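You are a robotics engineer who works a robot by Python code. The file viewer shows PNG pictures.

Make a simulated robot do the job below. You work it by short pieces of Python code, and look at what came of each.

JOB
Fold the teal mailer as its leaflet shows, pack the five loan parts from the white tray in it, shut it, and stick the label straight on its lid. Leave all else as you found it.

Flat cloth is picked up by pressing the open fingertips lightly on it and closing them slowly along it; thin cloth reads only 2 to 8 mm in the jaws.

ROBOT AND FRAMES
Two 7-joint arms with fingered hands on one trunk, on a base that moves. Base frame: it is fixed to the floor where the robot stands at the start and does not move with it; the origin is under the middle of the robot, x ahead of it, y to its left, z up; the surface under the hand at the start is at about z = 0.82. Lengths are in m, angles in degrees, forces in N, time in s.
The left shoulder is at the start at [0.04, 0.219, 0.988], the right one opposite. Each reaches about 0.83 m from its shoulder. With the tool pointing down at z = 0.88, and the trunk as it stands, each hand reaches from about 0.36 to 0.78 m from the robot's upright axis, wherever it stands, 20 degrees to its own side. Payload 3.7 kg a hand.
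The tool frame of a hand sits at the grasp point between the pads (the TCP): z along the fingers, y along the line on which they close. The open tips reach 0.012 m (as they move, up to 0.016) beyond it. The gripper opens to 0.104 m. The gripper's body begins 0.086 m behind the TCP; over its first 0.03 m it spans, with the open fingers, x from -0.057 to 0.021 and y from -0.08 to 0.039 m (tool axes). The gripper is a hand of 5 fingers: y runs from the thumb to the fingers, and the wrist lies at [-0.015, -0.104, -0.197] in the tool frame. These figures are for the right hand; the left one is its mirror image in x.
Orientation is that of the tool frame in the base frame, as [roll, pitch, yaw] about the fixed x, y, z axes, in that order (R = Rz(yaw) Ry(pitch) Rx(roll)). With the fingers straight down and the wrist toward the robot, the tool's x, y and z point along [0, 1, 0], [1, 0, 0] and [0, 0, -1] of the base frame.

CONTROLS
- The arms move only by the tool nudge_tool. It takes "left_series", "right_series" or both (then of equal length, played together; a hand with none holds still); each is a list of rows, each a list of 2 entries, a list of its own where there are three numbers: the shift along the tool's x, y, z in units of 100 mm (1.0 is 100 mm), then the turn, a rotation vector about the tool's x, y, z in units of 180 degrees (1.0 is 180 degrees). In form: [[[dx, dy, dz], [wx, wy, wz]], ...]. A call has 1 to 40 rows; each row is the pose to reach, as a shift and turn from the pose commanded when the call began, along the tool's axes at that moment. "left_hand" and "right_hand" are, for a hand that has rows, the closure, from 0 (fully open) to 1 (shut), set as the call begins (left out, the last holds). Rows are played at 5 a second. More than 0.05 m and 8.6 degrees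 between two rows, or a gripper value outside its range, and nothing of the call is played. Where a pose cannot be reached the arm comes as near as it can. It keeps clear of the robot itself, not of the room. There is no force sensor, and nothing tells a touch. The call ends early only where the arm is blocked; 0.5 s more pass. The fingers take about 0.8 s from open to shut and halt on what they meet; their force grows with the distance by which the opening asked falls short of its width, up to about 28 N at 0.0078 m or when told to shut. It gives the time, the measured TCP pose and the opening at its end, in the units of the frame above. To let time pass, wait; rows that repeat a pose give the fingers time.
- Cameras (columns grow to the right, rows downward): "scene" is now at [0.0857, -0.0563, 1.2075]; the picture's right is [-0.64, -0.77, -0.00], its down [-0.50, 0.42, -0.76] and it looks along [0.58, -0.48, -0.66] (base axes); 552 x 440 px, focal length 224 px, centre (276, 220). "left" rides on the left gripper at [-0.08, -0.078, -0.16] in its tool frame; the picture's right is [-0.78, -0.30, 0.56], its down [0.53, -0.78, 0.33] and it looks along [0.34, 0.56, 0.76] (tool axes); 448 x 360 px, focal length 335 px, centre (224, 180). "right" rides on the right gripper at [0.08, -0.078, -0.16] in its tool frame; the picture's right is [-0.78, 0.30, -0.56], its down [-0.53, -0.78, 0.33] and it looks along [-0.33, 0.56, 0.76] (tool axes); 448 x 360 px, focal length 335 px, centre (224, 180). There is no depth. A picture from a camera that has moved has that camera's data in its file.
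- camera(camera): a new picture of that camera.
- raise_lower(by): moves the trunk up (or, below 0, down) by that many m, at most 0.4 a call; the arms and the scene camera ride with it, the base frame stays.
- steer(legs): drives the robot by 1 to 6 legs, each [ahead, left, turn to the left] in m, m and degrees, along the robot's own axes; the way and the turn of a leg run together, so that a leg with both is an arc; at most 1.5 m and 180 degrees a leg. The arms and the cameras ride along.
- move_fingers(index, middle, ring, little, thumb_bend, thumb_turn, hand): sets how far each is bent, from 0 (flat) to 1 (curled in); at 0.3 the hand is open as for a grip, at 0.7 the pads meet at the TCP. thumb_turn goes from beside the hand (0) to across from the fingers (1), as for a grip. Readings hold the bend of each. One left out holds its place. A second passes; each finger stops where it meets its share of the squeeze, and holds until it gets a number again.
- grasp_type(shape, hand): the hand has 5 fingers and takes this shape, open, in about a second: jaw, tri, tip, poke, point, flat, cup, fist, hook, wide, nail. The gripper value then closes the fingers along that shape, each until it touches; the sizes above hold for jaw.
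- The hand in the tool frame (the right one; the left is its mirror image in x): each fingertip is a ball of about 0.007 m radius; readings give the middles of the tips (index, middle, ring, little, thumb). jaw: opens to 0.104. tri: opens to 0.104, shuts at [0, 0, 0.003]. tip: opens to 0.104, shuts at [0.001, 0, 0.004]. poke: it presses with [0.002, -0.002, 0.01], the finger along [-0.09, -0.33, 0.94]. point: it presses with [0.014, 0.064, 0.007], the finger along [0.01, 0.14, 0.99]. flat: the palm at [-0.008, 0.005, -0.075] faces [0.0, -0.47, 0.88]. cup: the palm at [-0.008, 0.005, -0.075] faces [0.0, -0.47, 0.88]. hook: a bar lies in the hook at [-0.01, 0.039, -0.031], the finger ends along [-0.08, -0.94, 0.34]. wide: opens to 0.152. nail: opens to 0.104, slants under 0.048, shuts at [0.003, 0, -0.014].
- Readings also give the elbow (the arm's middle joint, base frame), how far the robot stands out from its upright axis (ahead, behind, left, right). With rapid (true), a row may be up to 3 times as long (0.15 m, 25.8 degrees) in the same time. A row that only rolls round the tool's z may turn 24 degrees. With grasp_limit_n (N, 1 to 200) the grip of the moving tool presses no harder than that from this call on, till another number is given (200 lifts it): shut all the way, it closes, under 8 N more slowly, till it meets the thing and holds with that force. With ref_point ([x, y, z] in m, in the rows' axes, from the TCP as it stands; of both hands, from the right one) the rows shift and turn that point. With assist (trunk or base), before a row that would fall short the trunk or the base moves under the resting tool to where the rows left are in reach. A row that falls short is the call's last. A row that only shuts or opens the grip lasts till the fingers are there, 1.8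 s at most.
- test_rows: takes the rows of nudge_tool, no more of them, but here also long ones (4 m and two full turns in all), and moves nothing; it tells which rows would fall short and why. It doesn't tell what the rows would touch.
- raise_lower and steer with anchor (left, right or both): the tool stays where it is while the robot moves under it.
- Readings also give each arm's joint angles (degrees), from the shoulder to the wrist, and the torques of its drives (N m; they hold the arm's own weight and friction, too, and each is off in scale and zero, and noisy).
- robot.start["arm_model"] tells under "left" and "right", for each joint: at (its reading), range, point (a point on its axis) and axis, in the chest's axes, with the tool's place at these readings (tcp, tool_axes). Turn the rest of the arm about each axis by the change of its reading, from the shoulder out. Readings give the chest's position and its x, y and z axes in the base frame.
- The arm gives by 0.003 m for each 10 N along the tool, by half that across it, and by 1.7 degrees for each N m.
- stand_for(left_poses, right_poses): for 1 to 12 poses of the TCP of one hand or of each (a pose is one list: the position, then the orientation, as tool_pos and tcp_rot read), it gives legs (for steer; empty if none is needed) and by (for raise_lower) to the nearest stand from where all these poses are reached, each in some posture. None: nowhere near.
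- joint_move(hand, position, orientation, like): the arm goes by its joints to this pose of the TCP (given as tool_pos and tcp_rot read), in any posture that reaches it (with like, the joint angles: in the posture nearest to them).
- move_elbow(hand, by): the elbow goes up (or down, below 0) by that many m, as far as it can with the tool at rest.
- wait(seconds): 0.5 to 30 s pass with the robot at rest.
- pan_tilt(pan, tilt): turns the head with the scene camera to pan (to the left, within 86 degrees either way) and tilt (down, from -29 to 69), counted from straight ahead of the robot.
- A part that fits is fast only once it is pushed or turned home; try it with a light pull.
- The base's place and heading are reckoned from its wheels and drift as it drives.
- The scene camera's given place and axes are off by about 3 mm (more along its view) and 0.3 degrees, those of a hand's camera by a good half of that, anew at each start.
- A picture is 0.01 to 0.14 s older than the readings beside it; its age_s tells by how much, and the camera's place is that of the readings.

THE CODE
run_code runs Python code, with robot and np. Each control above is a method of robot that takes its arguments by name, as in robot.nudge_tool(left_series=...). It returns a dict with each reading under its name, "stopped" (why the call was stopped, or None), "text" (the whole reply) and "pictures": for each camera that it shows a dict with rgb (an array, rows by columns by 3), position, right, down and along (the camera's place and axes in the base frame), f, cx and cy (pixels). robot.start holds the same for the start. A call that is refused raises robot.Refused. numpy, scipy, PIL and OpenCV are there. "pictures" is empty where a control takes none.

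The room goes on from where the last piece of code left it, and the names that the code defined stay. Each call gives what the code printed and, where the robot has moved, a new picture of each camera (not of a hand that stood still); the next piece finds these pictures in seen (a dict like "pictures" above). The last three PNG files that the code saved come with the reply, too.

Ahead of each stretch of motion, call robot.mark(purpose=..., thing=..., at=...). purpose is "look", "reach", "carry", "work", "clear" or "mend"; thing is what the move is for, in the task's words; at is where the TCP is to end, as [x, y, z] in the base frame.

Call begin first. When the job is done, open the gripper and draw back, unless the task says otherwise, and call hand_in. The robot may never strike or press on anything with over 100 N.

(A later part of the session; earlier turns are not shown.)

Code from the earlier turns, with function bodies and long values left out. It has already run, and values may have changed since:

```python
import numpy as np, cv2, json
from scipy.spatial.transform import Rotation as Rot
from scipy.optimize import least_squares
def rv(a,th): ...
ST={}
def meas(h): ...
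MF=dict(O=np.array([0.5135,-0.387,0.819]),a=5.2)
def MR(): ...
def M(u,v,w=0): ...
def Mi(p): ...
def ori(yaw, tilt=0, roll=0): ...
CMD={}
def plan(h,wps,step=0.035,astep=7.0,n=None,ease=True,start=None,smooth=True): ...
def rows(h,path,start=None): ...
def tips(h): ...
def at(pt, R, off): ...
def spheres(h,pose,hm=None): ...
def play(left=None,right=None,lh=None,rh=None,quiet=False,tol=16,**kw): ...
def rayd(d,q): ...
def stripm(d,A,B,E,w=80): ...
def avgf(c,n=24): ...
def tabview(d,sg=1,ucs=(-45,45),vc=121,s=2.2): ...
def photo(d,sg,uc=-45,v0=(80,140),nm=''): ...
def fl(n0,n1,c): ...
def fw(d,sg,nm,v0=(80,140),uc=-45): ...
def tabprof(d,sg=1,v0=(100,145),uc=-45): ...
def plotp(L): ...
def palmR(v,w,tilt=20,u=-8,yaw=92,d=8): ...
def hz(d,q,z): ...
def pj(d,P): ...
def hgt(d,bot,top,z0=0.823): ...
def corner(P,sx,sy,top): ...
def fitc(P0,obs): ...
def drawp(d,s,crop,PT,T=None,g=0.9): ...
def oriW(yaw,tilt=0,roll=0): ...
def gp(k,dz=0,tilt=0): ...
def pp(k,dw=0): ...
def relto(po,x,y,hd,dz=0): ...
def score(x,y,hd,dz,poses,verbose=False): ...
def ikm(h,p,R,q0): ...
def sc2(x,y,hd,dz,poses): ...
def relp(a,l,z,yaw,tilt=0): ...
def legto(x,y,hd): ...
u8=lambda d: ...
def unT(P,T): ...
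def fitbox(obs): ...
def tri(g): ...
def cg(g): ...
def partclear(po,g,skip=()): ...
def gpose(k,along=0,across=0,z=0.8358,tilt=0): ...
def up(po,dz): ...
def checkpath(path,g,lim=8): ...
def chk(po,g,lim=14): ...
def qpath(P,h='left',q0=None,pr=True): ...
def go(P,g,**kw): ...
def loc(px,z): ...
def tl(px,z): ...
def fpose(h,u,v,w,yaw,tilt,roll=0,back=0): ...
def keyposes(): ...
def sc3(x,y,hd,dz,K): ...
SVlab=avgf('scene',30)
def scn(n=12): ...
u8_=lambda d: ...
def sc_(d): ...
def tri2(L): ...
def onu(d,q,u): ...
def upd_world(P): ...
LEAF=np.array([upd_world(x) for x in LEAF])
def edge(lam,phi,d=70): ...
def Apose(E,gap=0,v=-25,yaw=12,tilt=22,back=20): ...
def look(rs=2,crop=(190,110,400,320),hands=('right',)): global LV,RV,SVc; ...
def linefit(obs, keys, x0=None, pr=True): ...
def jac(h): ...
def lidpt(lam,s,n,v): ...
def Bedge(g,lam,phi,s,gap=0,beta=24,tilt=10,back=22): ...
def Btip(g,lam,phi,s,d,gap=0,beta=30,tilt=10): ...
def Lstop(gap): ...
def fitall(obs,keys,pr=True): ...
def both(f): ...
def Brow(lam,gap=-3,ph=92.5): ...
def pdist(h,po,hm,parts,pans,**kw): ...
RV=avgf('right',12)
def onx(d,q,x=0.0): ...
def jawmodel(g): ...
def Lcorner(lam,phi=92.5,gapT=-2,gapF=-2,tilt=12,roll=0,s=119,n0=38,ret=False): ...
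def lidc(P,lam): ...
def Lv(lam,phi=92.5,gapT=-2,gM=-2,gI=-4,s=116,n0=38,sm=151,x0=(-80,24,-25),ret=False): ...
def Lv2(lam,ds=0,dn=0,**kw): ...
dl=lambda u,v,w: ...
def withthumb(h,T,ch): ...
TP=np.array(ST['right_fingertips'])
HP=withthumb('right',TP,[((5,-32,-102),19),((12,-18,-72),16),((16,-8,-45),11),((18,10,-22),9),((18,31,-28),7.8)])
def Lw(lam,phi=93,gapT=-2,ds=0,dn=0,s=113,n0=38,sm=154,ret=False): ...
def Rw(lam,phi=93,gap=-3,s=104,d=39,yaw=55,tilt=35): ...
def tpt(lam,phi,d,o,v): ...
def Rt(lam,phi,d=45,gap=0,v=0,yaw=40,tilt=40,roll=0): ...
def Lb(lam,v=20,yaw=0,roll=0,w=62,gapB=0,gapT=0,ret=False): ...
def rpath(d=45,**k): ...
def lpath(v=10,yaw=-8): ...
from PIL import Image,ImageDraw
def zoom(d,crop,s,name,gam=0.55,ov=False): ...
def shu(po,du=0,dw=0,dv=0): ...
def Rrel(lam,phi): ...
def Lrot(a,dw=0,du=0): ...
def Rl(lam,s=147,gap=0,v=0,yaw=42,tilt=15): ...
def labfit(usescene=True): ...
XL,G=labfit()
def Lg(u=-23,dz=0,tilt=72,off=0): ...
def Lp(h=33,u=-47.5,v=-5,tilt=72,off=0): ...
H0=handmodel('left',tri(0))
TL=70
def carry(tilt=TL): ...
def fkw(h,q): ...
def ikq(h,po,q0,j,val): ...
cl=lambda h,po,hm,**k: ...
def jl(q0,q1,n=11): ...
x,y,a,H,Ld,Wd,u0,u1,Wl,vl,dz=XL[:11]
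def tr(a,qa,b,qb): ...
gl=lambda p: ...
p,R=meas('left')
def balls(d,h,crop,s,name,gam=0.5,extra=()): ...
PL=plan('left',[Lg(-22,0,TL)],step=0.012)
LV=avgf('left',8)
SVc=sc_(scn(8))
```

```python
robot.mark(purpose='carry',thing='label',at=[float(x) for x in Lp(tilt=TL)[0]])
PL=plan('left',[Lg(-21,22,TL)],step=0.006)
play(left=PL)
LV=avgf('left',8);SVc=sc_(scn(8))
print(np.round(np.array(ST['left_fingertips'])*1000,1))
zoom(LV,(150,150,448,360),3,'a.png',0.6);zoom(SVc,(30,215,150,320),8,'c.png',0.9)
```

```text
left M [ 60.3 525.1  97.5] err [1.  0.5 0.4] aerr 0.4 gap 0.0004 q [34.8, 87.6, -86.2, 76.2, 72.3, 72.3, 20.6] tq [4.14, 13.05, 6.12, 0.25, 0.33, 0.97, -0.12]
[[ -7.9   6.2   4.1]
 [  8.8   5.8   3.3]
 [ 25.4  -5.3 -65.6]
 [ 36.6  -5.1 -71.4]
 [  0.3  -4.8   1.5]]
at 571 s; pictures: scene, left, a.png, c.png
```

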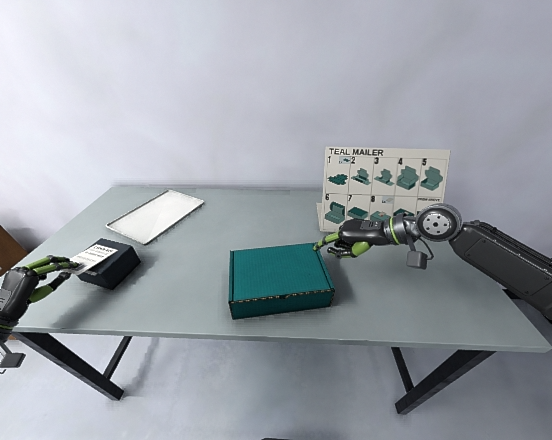

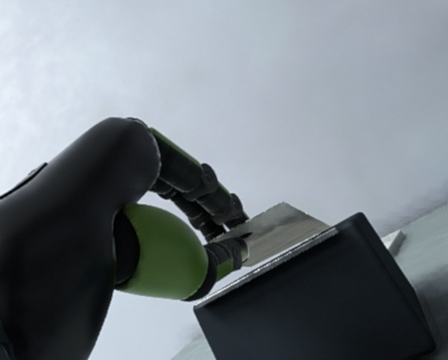

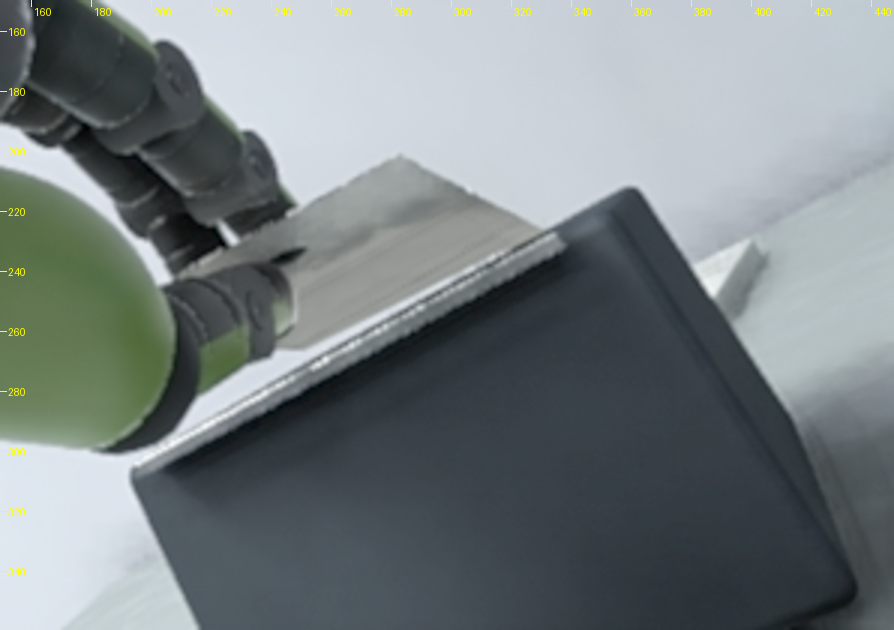

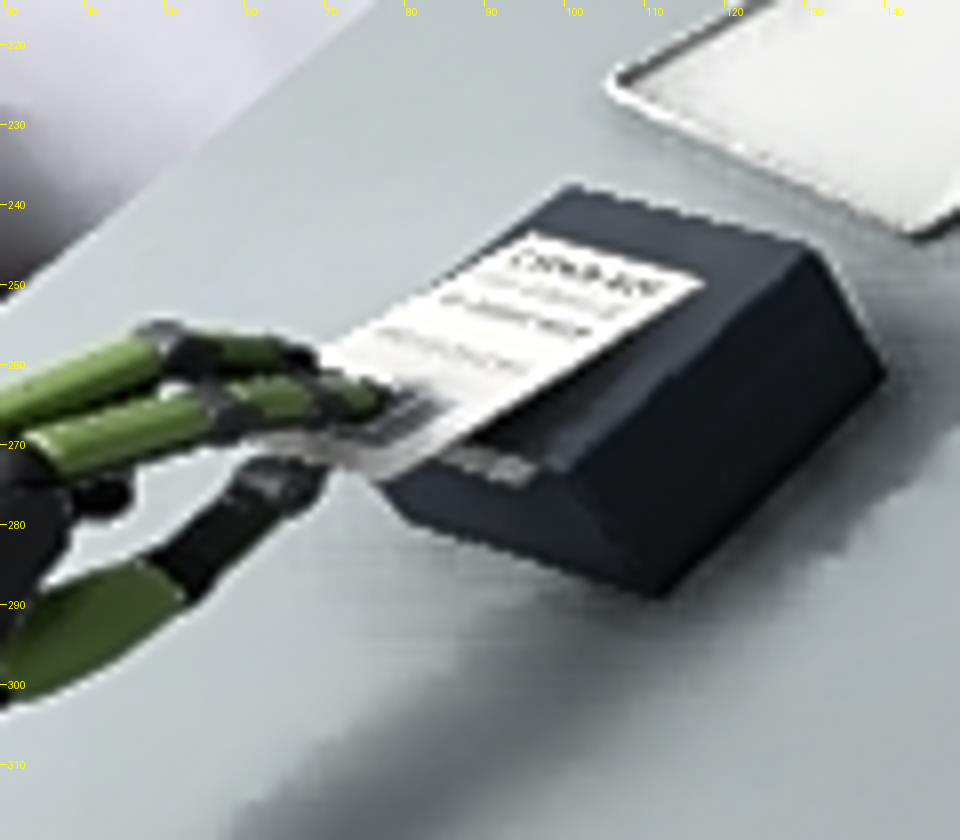

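```python
print(np.round(LEAF,3))
cen=np.mean(LEAF,0);cand=[]
def walk(n,o,dep=0):
    if isinstance(o,dict):
        if 'rgb' in o and 'position' in o and 'along' in o:
            try:
                d={k:np.array(o[k]) if k in('position','right','down','along') else o[k] for k in o};q=pj(d,cen);z=(cen-d['position'])@d['along'];h,w=np.shape(o['rgb'])[:2]
                if z>0 and -20<q[0]<w+20 and -20<q[1]<h+20: cand.append((round(float(d['f']/z)),n,q.round(0).tolist(),(w,h)))
            except Exception as e: pass
        elif dep<2:
            for k in list(o)[:30]: walk(n+'[%r]'%(k,),o[k],dep+1)
for n,o in list(globals().items()):
    if not n.startswith('_'): walk(n,o)
print(sorted(cand,reverse=True)[:14])
import glob,os;print([(f,os.path.getsize(f)) for f in glob.glob('*.png')][:60])
zoom(SVlab,(425,125,490,180),14,'a.png',1.0)
```

```text
[[ 0.631 -0.637  0.82 ]
 [ 0.589 -1.057  0.82 ]
 [ 0.736 -1.065  1.083]
 [ 0.78  -0.65   1.083]]
[(665, 'RVa', [365.0, 319.0], (448, 360)), (560, "PP['left']", [46.0, 80.0], (448, 360)), (560, 'LB', [46.0, 80.0], (448, 360)), (560, 'L0', [46.0, 80.0], (448, 360)), (559, 'L1', [45.0, 82.0], (448, 360)), (533, "P0['right']", [468.0, 213.0], (448, 360)), (360, 's4', [403.0, 141.0], (552, 440)), (357, "P2['scene']", [458.0, 171.0], (552, 440)), (356, "Pold['scene']", [458.0, 171.0], (552, 440)), (341, 'ps', [434.0, 162.0], (552, 440)), (341, "PPa['scene']", [433.0, 162.0], (552, 440)), (341, "PP['scene']", [434.0, 162.0], (552, 440)), (340, "P1['scene']", [433.0, 162.0], (552, 440)), (339, 'Sc', [435.0, 162.0], (552, 440))]
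[('r.png', 474409), ('l2.png', 420846), ('a.png', 285338), ('c.png', 345734), ('s.png', 416429), ('scene.png', 898304), ('d.png', 132681), ('l.png', 345971), ('lab.png', 545766), ('left.png', 473955), ('b.png', 560175), ('right.png', 483420)]
at 571 s; pictures: a.png
```

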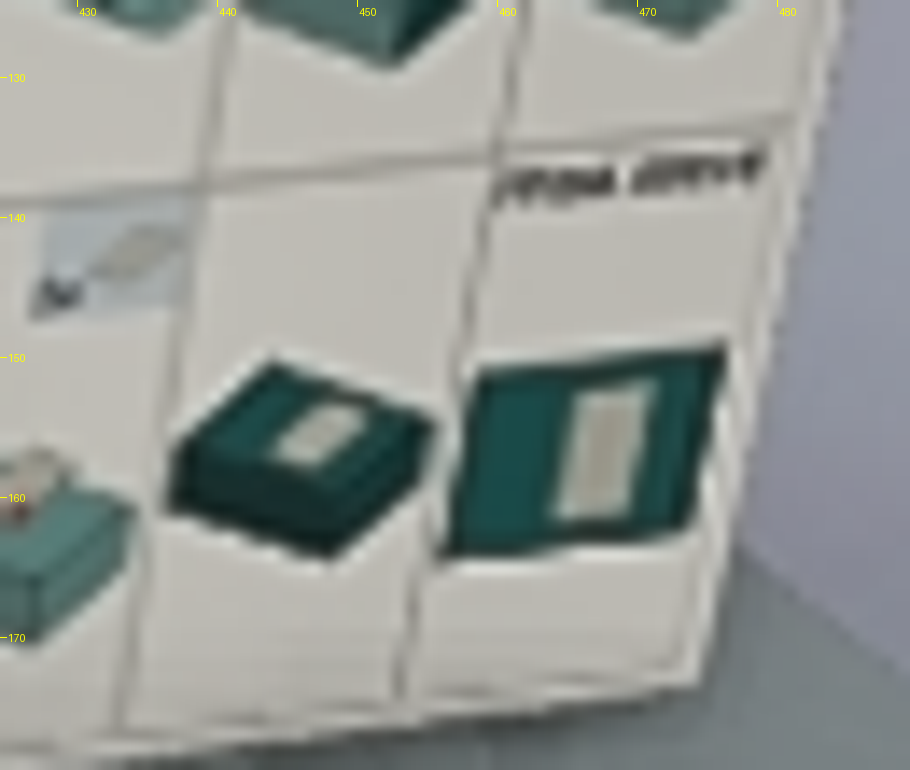

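```python
hov=Lp(58,-46.5,-20,TL)
wp=[Lg(-24,52,TL),(np.array([0.41,-0.08,0.98]),oriW(-11,TL)),(np.array([0.405,-0.27,0.985]),oriW(-2,TL)),Lp(70,-42,30,TL,-2),hov]
PL=plan('left',wp,step=0.032,astep=6)
print(len(PL),set(cl('left',po,H0,lim=20,other=spheres('right',meas('right'),HP)) for po in PL))
print(qpath(PL,'left',pr=False).round(0)[[0,len(PL)//2,-1]])
robot.mark(purpose='carry',thing='label',at=[float(x) for x in Lp(30,-46.5,-20,TL)[0]])
play(left=PL)
look(hands=('right','left'))
```

```text
22 {''}
[[  36.   91.  -85.   80.   72.   70.   21.    0.]
 [  41.   71.  -81.  132.  119.   73.  -67.    0.]
 [  38.   10.  -86.  111.  110.  101. -105.    0.]]
left M [-50.6 -22.1 138.9] err [-0.8 -2.1 -1.3] aerr 0.4 gap 0.0004 q [33.3, 9.6, -82.1, 111.5, 106.3, 96.7, -107.0] tq [7.0, -1.77, 4.85, 6.41, -1.07, -0.3, -0.12]
at 577 s; pictures: scene, left, s.png, r.png, l.png
```

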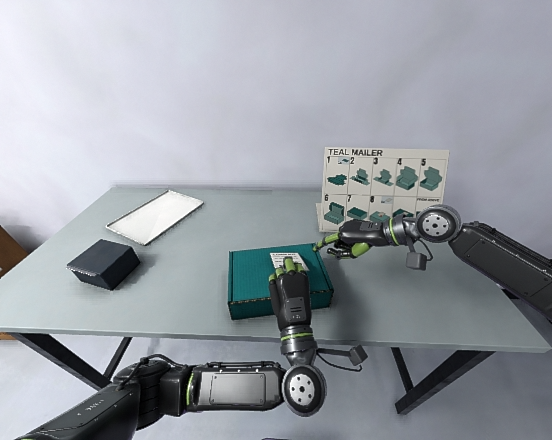

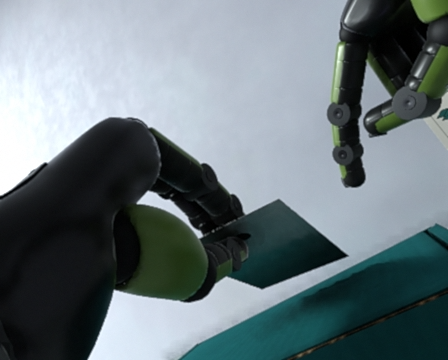

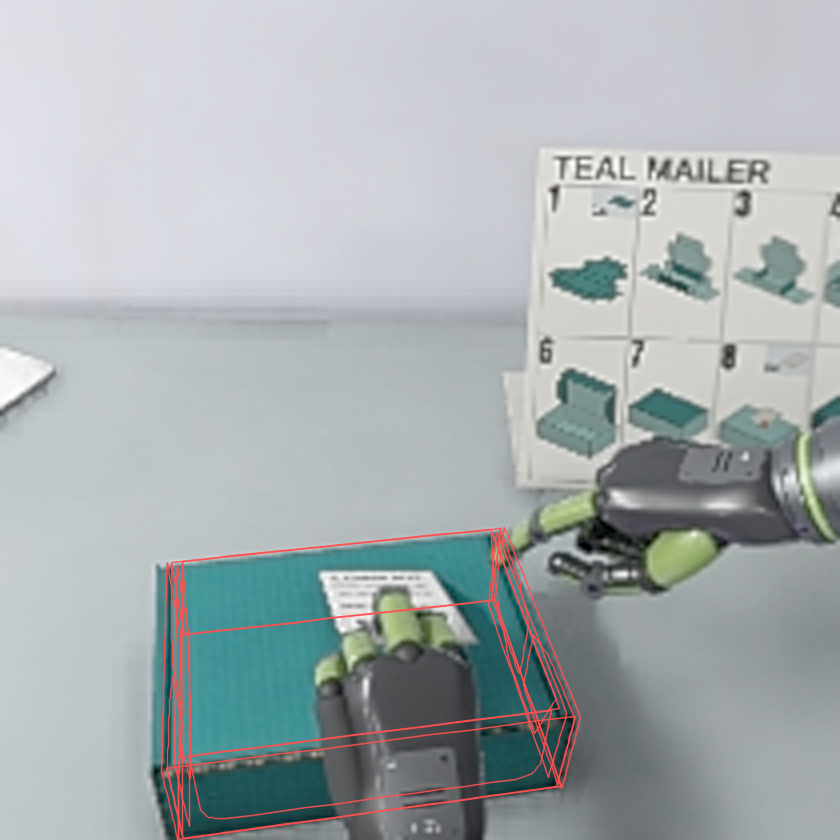

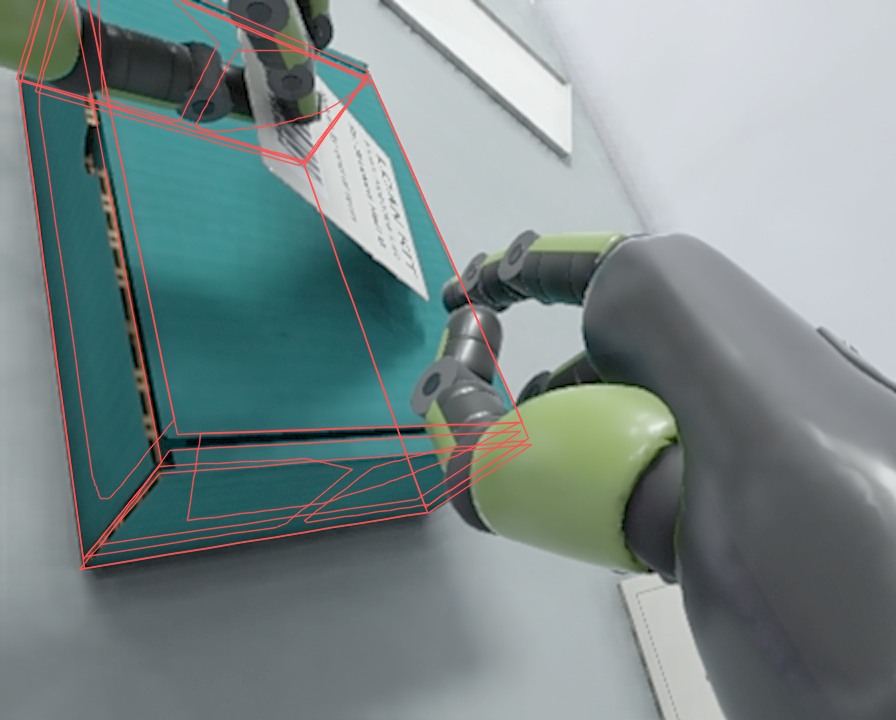

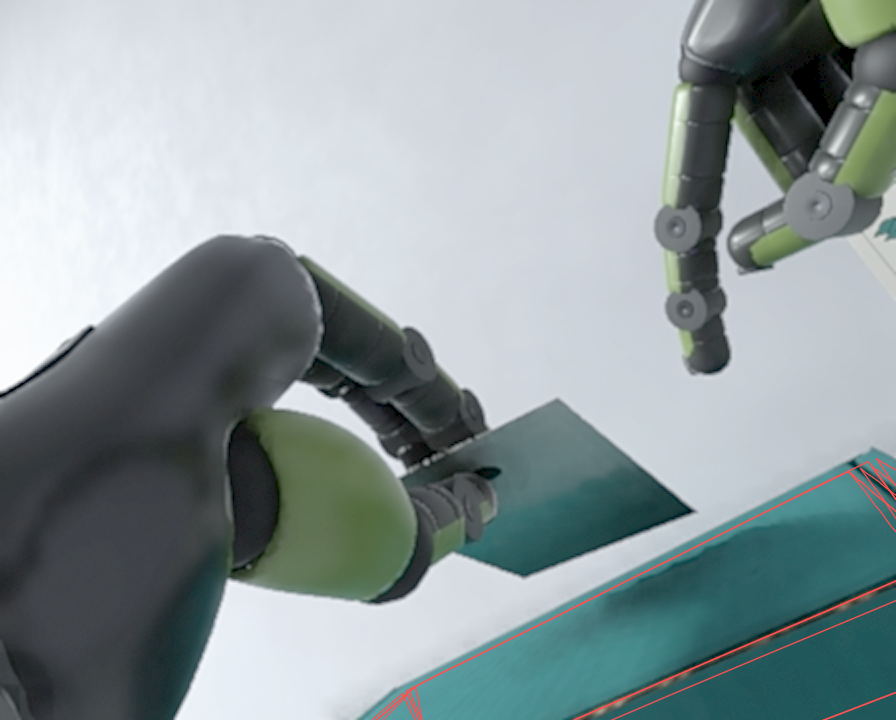

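```python
zoom(LV,(170,185,448,360),4,'a.png',0.6);zoom(RV,(100,0,280,170),6,'b.png',0.9);zoom(SVc,(215,230,345,330),8,'c.png',0.9)
```

```text
at 577 s; pictures: a.png, b.png, c.png
```

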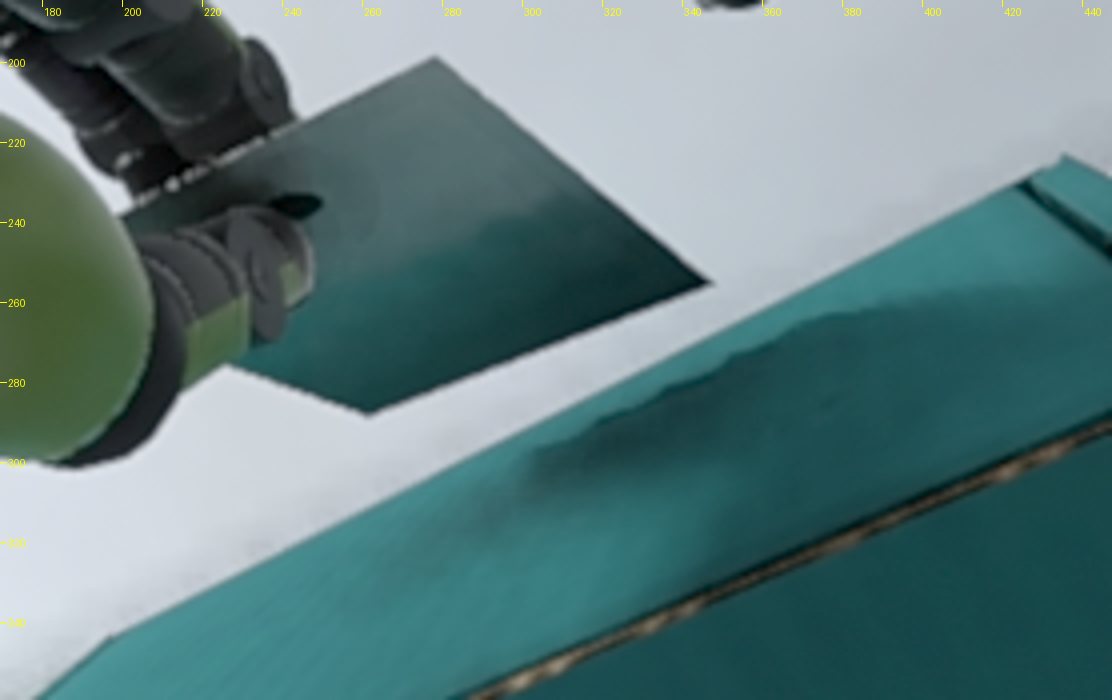

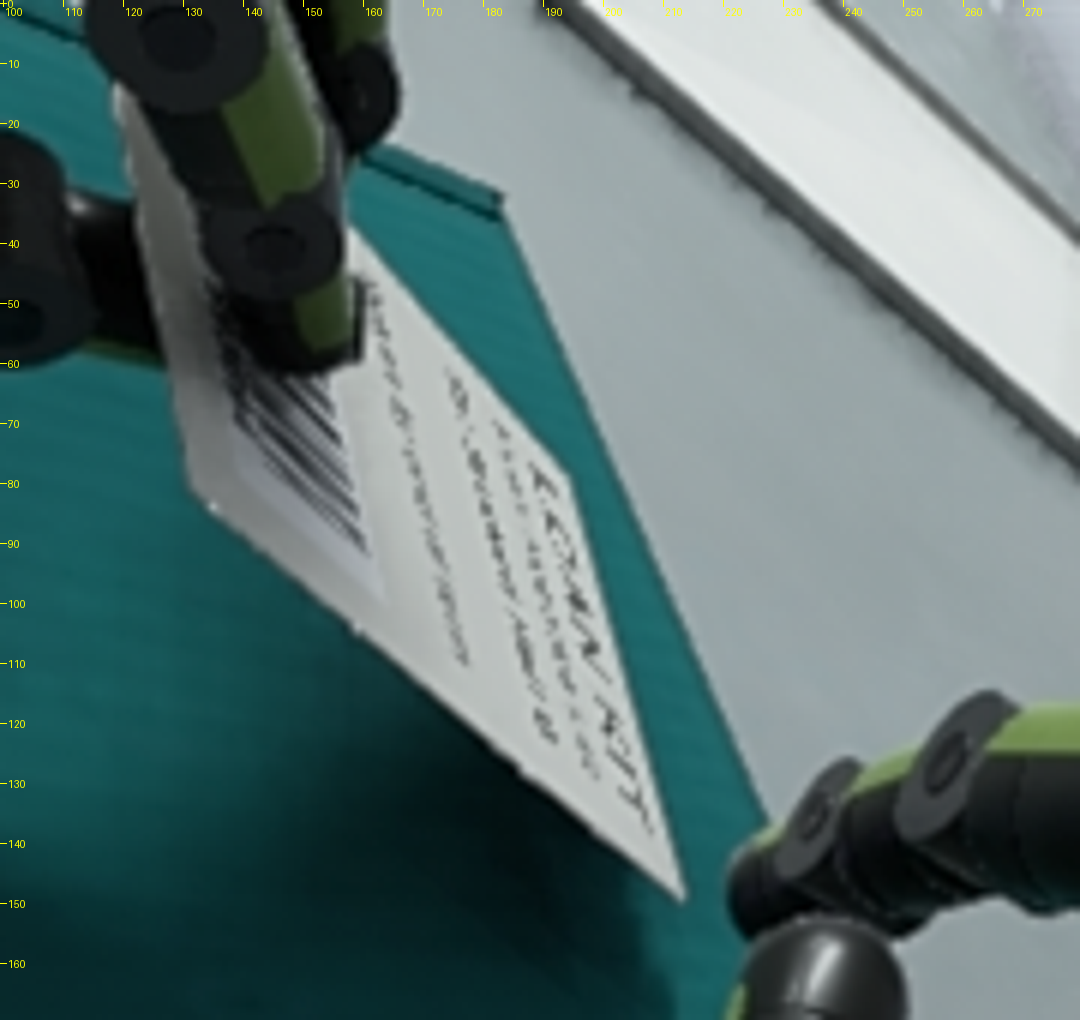

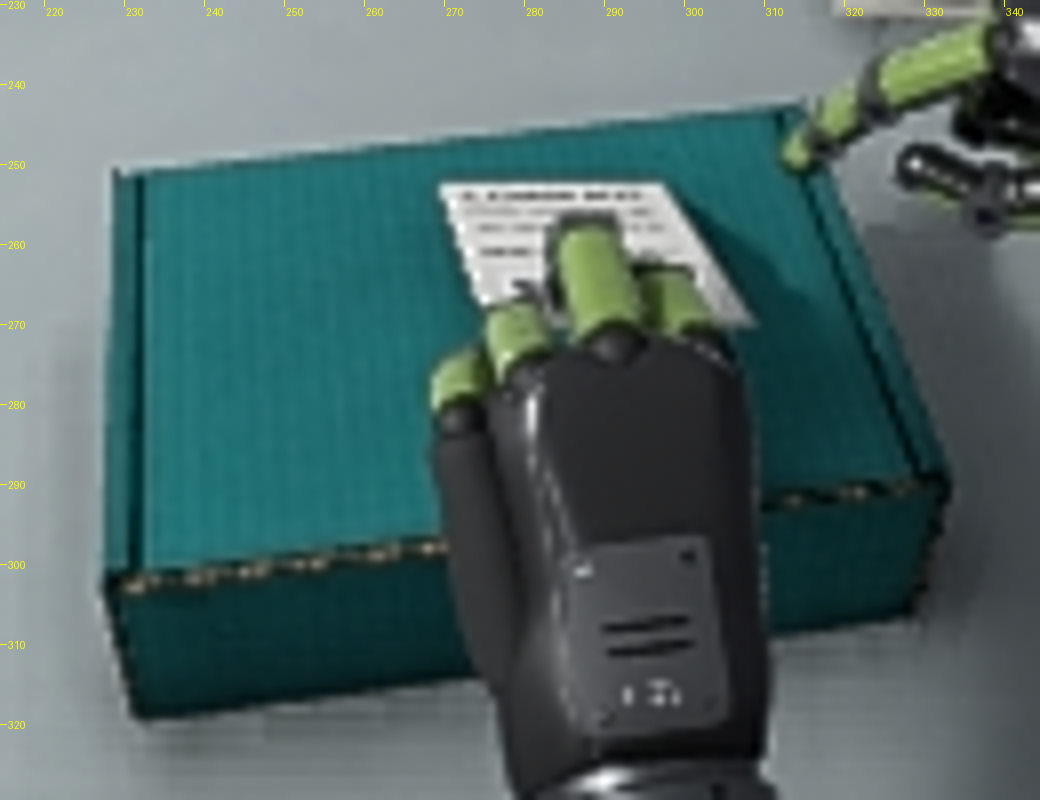

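```python
def bundle(cams,bobs,lobs,L0,flat=False):
    # cams: dict name->pic ; obs: (cam,pt,px) or (cam,p1,p2,px); label pts in units of half length / half width
    nm=list(cams);O0,a0=MF['O'].copy(),MF['a']
    def un(X):
        Rb=rv([0,0,1],a0+X[2]);Bx=lambda p:O0+np.array([X[0],X[1],0])/1000+Rb@np.array(p)/1000
        Rl_=Rot.from_euler('xyz',X[6:9],degrees=True).as_matrix();Lm=lambda p:X[3:6]+Rl_@np.array([p[0]*X[9]/2,p[1]*X[10]/2,0])
        C={}
        for i,k in enumerate(nm):
            d=dict(cams[k]);Q=Rot.from_rotvec(np.radians(X[14+6*i:17+6*i])).as_matrix();d['position']=d['position']+X[11+6*i:14+6*i]/1000
            for a in('right','down','along'): d[a]=Q@d[a]
            C[k]=d
        return Bx,Lm,C
    def f(X):
        Bx,Lm,C=un(X);o=[]
        for ob,T in[(b,Bx) for b in bobs]+[(l,lambda p:Bx(Lm(p))) for l in lobs]:
            d=C[ob[0]];w=1.6 if ob[0]=='s' else 1
            if len(ob)==3: o+=list((pj(d,T(ob[1]))-ob[2])*w)
            else:
                nn=np.cross(T(ob[1])-d['position'],T(ob[2])-d['position']);nn/=np.linalg.norm(nn);r=rayd(d,ob[3]);o.append(w*nn@r/np.linalg.norm(r)*d['f'])
        for i in range(len(nm)): o+=list(X[11+6*i:14+6*i]/3)+list(X[14+6*i:17+6*i]/0.5)
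        o+=[(X[9]-116)/3,(X[10]-78)/3]
        if flat: o+=[(X[5]-81.3)*2,X[6]*3,X[7]*3]
        return np.array(o)
    s=least_squares(f,np.r_[0,0,0,L0,116,78,np.zeros(6*len(nm))]);X=s.x;Bx,Lm,C=un(X)
    print('box',X[:3].round(1),'label c',X[3:6].round(1),'rpy',X[6:9].round(1),'size',X[9:11].round(1));print(s.fun.round(1))
    print('corners NL NR FR FL',[Lm(p).round(1) for p in[(-1,1),(-1,-1),(1,-1),(1,1)]])
    return X,Lm,C
NL,NR,FR,FL=(-1,1),(-1,-1),(1,-1),(1,1)
a_,b_,h_=83.5,125.4,80
bobs=[('l',(a_,-b_,h_),(435.5,223)),('l',(a_,b_,h_),(196,343.5)),('l',(-82,99,h_),(-82,-99,h_),(290,358)),('l',(-82,99,h_),(-82,-99,h_),(445,291)),
('r',(a_,b_,h_),(183.5,31.8)),('r',(a_,99,h_),(a_,-99,h_),(227,136)),('r',(-a_,-b_,h_),(80,236)),('r',(-a_,-b_,0),(41,283.5)),('r',(-82,0,h_),(49,75)),
('s',(-a_,b_,0),(231.3,319.5)),('s',(-a_,b_,h_),(227.3,303)),('s',(a_,b_,h_),(228.5,251)),('s',(-a_,-b_,h_),(333.5,289.5)),('s',(-a_,-b_,0),(328.7,306.5)),('s',(a_,-b_,h_),(314.7,242))]
lobs=[('l',NR,(278.3,198.5)),('l',FR,(348.5,255.5)),('l',FL,(261.5,288.3)),('l',NL,FL,(226,275.5)),('l',NL,NR,(200,238.5)),
('r',NR,(130.8,81)),('r',FR,(214,150.5)),('r',FL,(194.3,78.5)),('r',NL,FL,(158,37)),('r',NL,NR,(122,35)),
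('s',FL,(269,252.3)),('s',FR,(297.3,252.3)),('s',NR,(309,270)),('s',NL,FL,(274.7,267.5))]
XB,Lm,C=bundle(dict(l=LV,r=RV,s=SVc),bobs,lobs,[0,-20,120,0,20,0])
print(tips('left').round(1))
```

```text
box [-0.4  1.1  0.5] label c [-12.8 -23.9 122.3] rpy [ 6.7 25.6  0.2] size [114.9  76.7]
[-0.7  0.6  1.1 -0.1 -0.2 -0.1 -0.9  0.4  1.5  0.4  0.  -1.   0.6  1.  -1.3  0.8  2.2  0.4 -0.1  1.  -1.2 -0.1 -0.4 -0.3  1.4 -0.6 -0.6  0.1  0.3  0.7 -0.3 -0.3  0.1 -0.5  1.2 -0.1  0.6 -0.3 -0.9 -0.   0.6 -0.4 -0.1
  0.8 -0.8 -0.2 -0.6 -0.8 -0.5  0.8  0.   0.5 -0.5 -0.2  0.8 -0.1  0.1 -0.4  0.7 -0.3  0.5 -0.2 -0.1 -0.1  0.3 -1.1  0.1  0.2 -0.4 -0.4]
corners NL NR FR FL [array([-62.8,  14. , 151.2]), array([-66.4, -62.2, 143.1]), array([ 37.2, -61.9,  93.4]), array([ 40.8,  14.4, 101.5])]
[[ -46.2  -30.4  141.9]
 [ -45.8  -14.4  144.8]
 [-112.8    3.1  158.4]
 [-119.3   14.6  159.1]
 [ -50.4  -21.3  133.9]]
at 577 s; pictures: none, as the robot has not moved
```

```python
pm=meas('left');Ob,ab=MF['O'].copy(),MF['a']
MF['O']=Ob+np.array([XB[0],XB[1],0])/1000;MF['a']=ab+XB[2]
Rlab=MR()@Rot.from_euler('xyz',XB[6:9],degrees=True).as_matrix();plab=M(*XB[3:6])
for n,ql,qr in[('thumb joint',(234,252),(103,52))]:
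    p,e=tr(C['l'],ql,C['r'],qr);print(n,Mi(p).round(1),round(e,1),(pm[1].T@(p-pm[0])*1000).round(1));pj_t=pm[1].T@(p-pm[0])
relR=Rlab.T@pm[1];relp=Rlab.T@(pm[0]-plab)
def Llay(pitch,gap=0,uf=57,v=-20):
    R=MR()@rv([0,1,0],pitch);c=M(uf,v,81.2+gap)-R@np.array([0.0575,0,0]);return (c+R@relp,R@relR)
for pt in(25,22,20,18):
    po=Llay(pt);print(pt,Mi(po[0]).round(1),'joint',Mi(po[0]+po[1]@pj_t).round(1),cl('left',po,H0,lim=15))
    print('   ',ikm('left',po[0],po[1],ST['left_joint angles'])[0].round(0))
def Rp(u,v,h,yaw=85,tilt=10): return at(M(u,v,81.2+7+h),ori(yaw,tilt),TP[0])
for yaw in(70,85): print(yaw,cl('right',Rp(43,-20,0,yaw),HP,lim=25,other=spheres('left',Llay(20),H0)),ikm('right',*Rp(43,-20,0,yaw),ST['right_joint angles'])[0].round(0))
print(robot.test_rows(left_series=rows('left',[Llay(21,4),Llay(21,0)]),right_series=rows('right',[Rp(43,-20,25),Rp(43,-20,-2)]))['text'])
```

```text
thumb joint [-70.6 -29.1 131.9] 0.7 [ -6.4 -13.5 -16.2]
25 [-33.1 -18.9 121.6] joint [-52.7 -26.8 115.1] th-lid 14
    [  20.    5.  -68.  105.   95.   84. -100.]
22 [-35.1 -18.9 116.8] joint [-54.3 -26.8 109.3] th-F 12, th-lid 7, th-tuck 10
    [ 19.   5. -69. 102.  91.  84. -96.]
20 [-36.3 -18.9 113.6] joint [-55.2 -26.8 105.4] th-F 7, th-lid 3, th-tuck 5
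    [ 19.   5. -69. 101.  88.  83. -94.]
18 [-37.4 -18.9 110.3] joint [-56.  -26.8 101.4] th-F 2, th-lid -1, th-tuck 0
    [ 19.   6. -69.  99.  86.  84. -91.]
70 idx-lid 0, mid-lid 23, thp-lid 9, th-lid 11 [ 72.  32. -72.  77. 106. -59. -48.]
85 idx-lid 0, mid-lid 23, thp-lid 9, th-lid 11 [ 76.  23. -75.  57. 118. -72. -71.]
every row is in reach
left fingertips at the last pose, as now bent (base frame): [[0.381, -0.5, 0.938], [0.378, -0.483, 0.939], [0.308, -0.477, 0.946], [0.3, -0.467, 0.945], [0.376, -0.493, 0.929]]
right fingertips at the last pose, as now bent (base frame): [[0.456, -0.486, 0.904], [0.483, -0.563, 0.949], [0.499, -0.566, 0.954], [0.511, -0.566, 0.958], [0.454, -0.521, 0.926]]
at 577 s; pictures: scene
```

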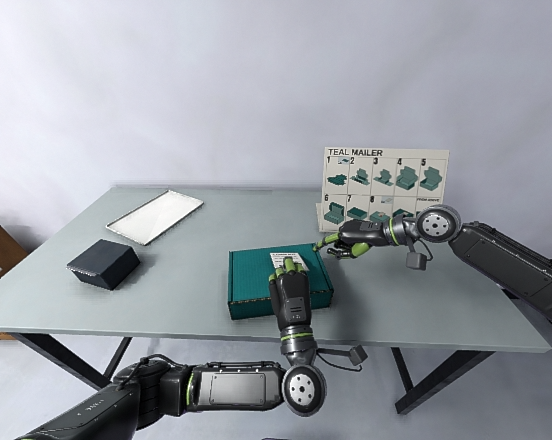

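```python
PL=plan('left',[Llay(20,4.5)],step=0.006,astep=1.6)
PR=plan('right',[Rp(30,-65,45,70,12),Rp(43,-22,24,75)],n=len(PL))
print(len(PL))
play(left=PL,right=PR)
look(hands=('right','left'));zoom(LV,(170,150,448,360),4,'a.png',0.6);zoom(RV,(0,0,300,300),3,'b.png',0.8);zoom(SVc,(215,230,345,330),8,'c.png',0.9)
```

```text
7
left M [-37.4 -18.8 116.2] err [-1.1  0.1 -1.9] aerr 0.4 gap 0.0004 q [31.9, 8.8, -82.5, 101.9, 99.8, 97.8, -93.5] tq [7.34, -2.8, 4.59, 6.48, -1.06, -0.14, -0.18]
right M [ 44.1 -88.3  98.4] err [ 3.  -2.6 -1.9] aerr 0.4 gap 0.0003 q [70.9, 28.0, -63.5, 71.4, 104.1, -69.5, -52.4] tq [17.75, 0.05, 6.73, 1.41, 0.68, 0.5, -0.03]
at 579 s; pictures: scene, right, left, a.png, b.png, c.png
```

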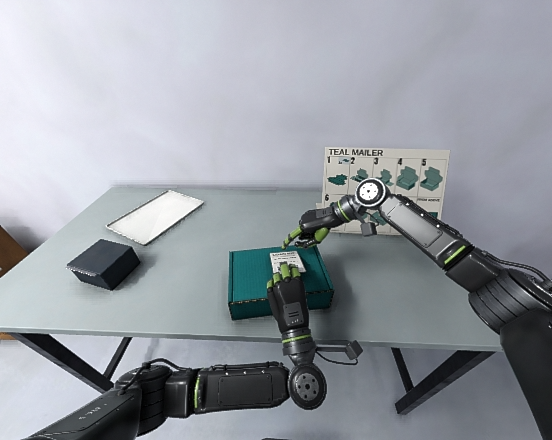

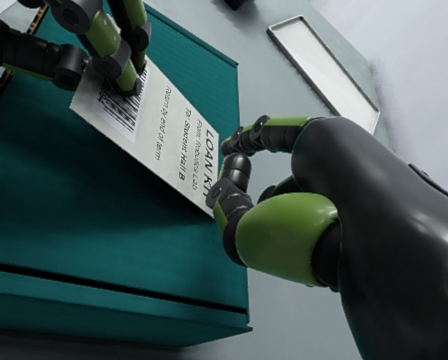

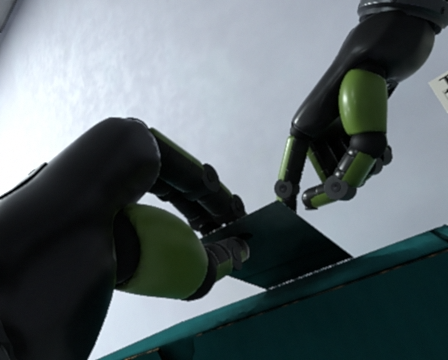

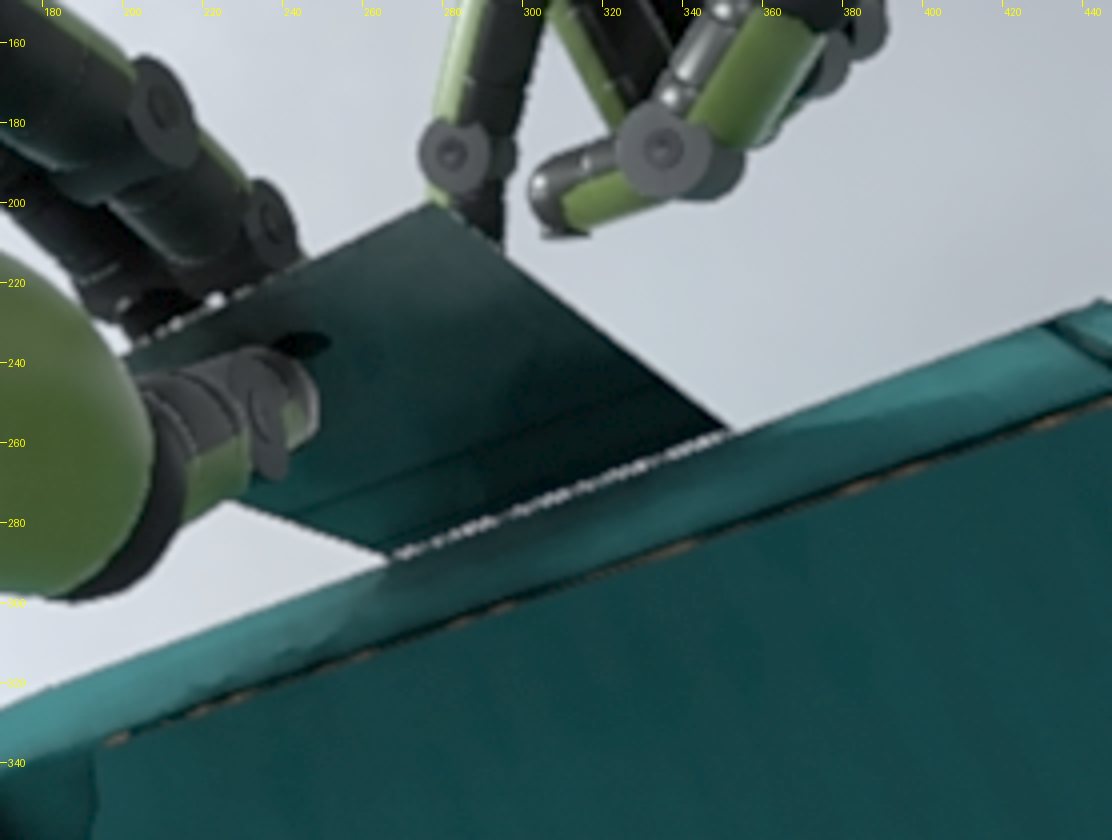

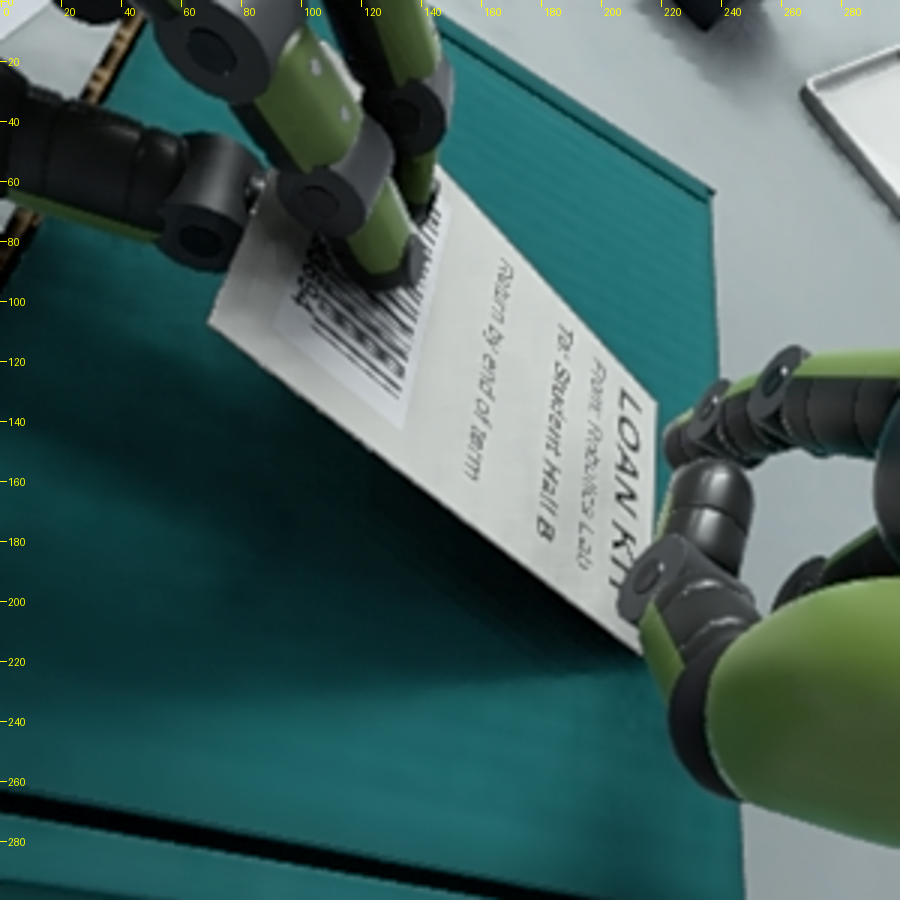

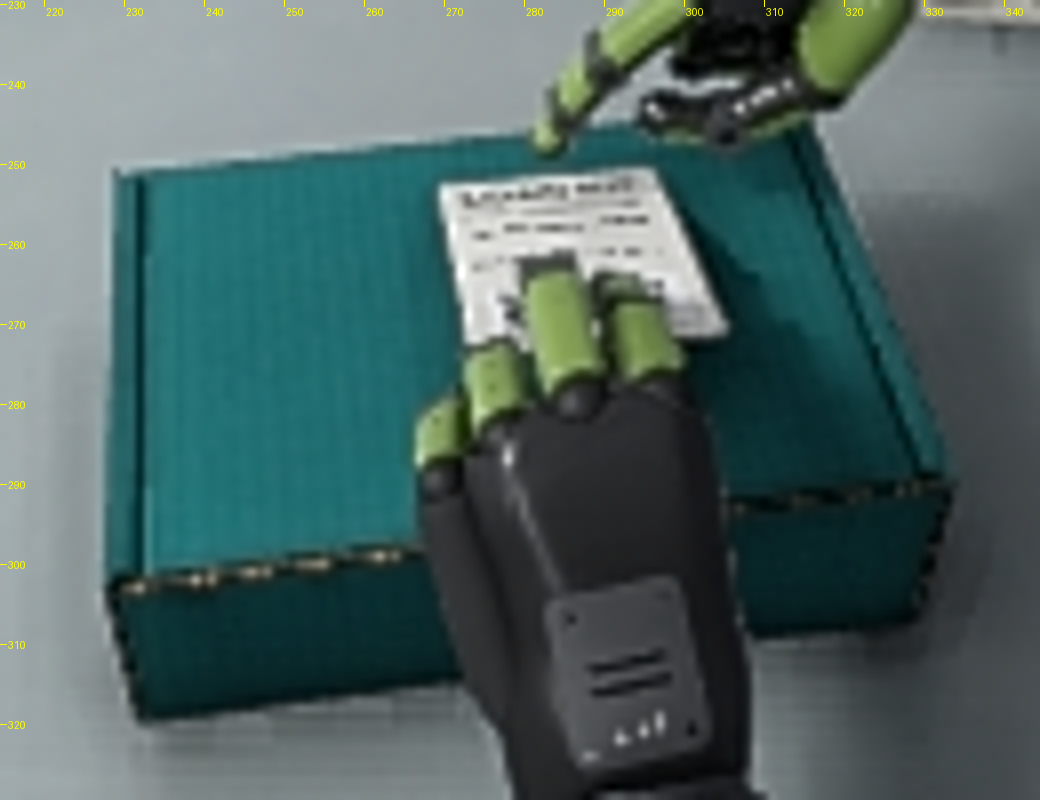

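```python
bobs=[('l',(a_,-b_,h_),(444.5,224)),('l',(a_,99,h_),(a_,-99,h_),(172,325.5)),('l',(-82,99,h_),(-82,-99,h_),(198,334.5)),('l',(-82,99,h_),(-82,-99,h_),(432,254.7)),
('r',(a_,b_,h_),(238,63.5)),('r',(a_,99,h_),(a_,-99,h_),(247.5,290)),('r',(a_,-b_,h_),(252,329)),('r',(a_,b_,h_),(-a_,b_,h_),(150,8)),('r',(a_,-113,81),(-70,-113,81),(5,264.5)),('r',(a_,-113,81),(-70,-113,81),(180,295.5)),('r',(-82,99,h_),(-82,-99,h_),(36,20)),
('s',(-a_,b_,0),(231.7,319.7)),('s',(-a_,b_,h_),(227.5,303.3)),('s',(a_,b_,h_),(228.7,251)),('s',(-a_,-b_,h_),(334,290)),('s',(-a_,-b_,0),(329,307))]
lobs=[('l',NR,(277.5,199.5)),('l',FR,(352.5,256.7)),('l',FL,(266,288.7)),('l',NL,FL,(226,274.3)),('l',NL,NR,(200,238.5)),
('r',NR,(68,107.3)),('r',NR,FR,(212,217.5)),('r',FL,(218.5,134)),('r',NL,FL,(147,56)),('r',FL,FR,(217.7,178)),('r',NL,NR,(85,68)),
('s',FL,(269,252.5)),('s',FR,(296,250.3)),('s',NR,(305.7,271)),('s',NL,FL,(272.7,272))]
XB,Lm,C=bundle(dict(l=LV,r=RV,s=SVc),bobs,lobs,[0,-20,105,0,20,0])
print(tips('left').round(1),tips('right').round(1))
```

```text
box [ 1.1 -1.6 -0.2] label c [  2.8 -21.5 103.4] rpy [ 0.1 21.3 -1.7] size [114.9  76.2]
[-0.2  0.5  0.1 -0.1  0.1 -0.5  0.6  1.7 -0.6  0.8 -0.2 -0.8 -0.4 -0.2  0.5  2.1  0.6 -0.3  1.2 -1.2 -0.1 -0.7 -0.   1.1 -0.   0.2  0.8 -0.3 -0.1 -0.  -0.3  0.6  0.   0.5  0.5  0.1  0.2 -0.  -0.6 -0.6  0.  -0.4 -0.4
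 -0.2 -1.2 -0.8  0.3 -0.4 -0.2 -0.3  0.3  0.7 -0.1  0.1  0.4  0.  -1.  -0.5 -0.2  0.3 -0.2  0.2 -1.2  0.1  0.1 -0.4 -0.6]
corners NL NR FR FL [array([-49.5,  18.2, 124.3]), array([-51.9, -57.9, 124.1]), array([ 55.2, -61.1,  82.4]), array([57.5, 15. , 82.6])]
[[ -32.2  -27.2  119.3]
 [ -32.1   -7.8  120.5]
 [-101.8    6.   127.1]
 [-108.6   17.2  125.9]
 [ -36.8  -18.7  111.2]] [[  46.8  -25.3  108.8]
 [  48.6 -106.6  153.6]
 [  62.  -114.5  158. ]
 [  73.9 -119.1  162.1]
 [  33.3  -59.   130.9]]
at 579 s; pictures: none, as the robot has not moved
```

```python
MF['O']=MF['O']+np.array([XB[0],XB[1],0])/1000;MF['a']+=XB[2]
l0=CMD['left'];Q=rv([0,0,1],1.6);cc=M(0,-21,100)
l1=(cc+Q@(l0[0]-cc)+MR()@np.array([0.5,0.5,-0.5])/1000,Q@l0[1]);l2=shu(l1,1,-2.5)
PL=[l1,l2,l2,l2,l2,l2,l2]
PR=[Rp(41,-19,h,75) for h in(20,15,10,5,1,-2,-3)]
robot.mark(purpose='work',thing='label',at=[float(x) for x in PR[-1][0]])
play(left=PL,right=PR)
look(hands=('right','left'));zoom(LV,(170,150,448,360),4,'a.png',0.6);zoom(RV,(0,0,300,300),3,'b.png',0.8);zoom(SVc,(215,230,345,330),8,'c.png',0.9)
print(tips('left').round(1),tips('right').round(1))
```

```text
left M [-37.6 -18.2 114. ] err [-1.9 -0.4 -1.1] aerr 0.6 gap 0.0004 q [31.6, 7.7, -82.1, 100.0, 99.4, 98.5, -93.4] tq [8.2, -3.01, 4.73, 6.52, -1.27, -0.3, -0.12]
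right M [ 41.2 -86.8  76.4] err [ 2.2 -4.   3.1] aerr 1.0 gap 0.0003 q [68.0, 27.9, -62.9, 70.6, 104.1, -67.8, -55.1] tq [12.76, -0.41, 3.52, 1.1, -0.38, 0.02, -0.14]
[[ -32.1  -26.5  117.1]
 [ -32.8   -7.5  116.8]
 [-102.6    4.7  125. ]
 [-109.8   15.8  123.9]
 [ -37.1  -18.2  107.4]] [[  43.8  -21.3   90. ]
 [  45.4 -106.2  131.2]
 [  58.8 -114.2  135.6]
 [  70.7 -118.8  139.6]
 [  30.2  -58.1  109.5]]
at 581 s; pictures: scene, right, left, a.png, b.png, c.png
```

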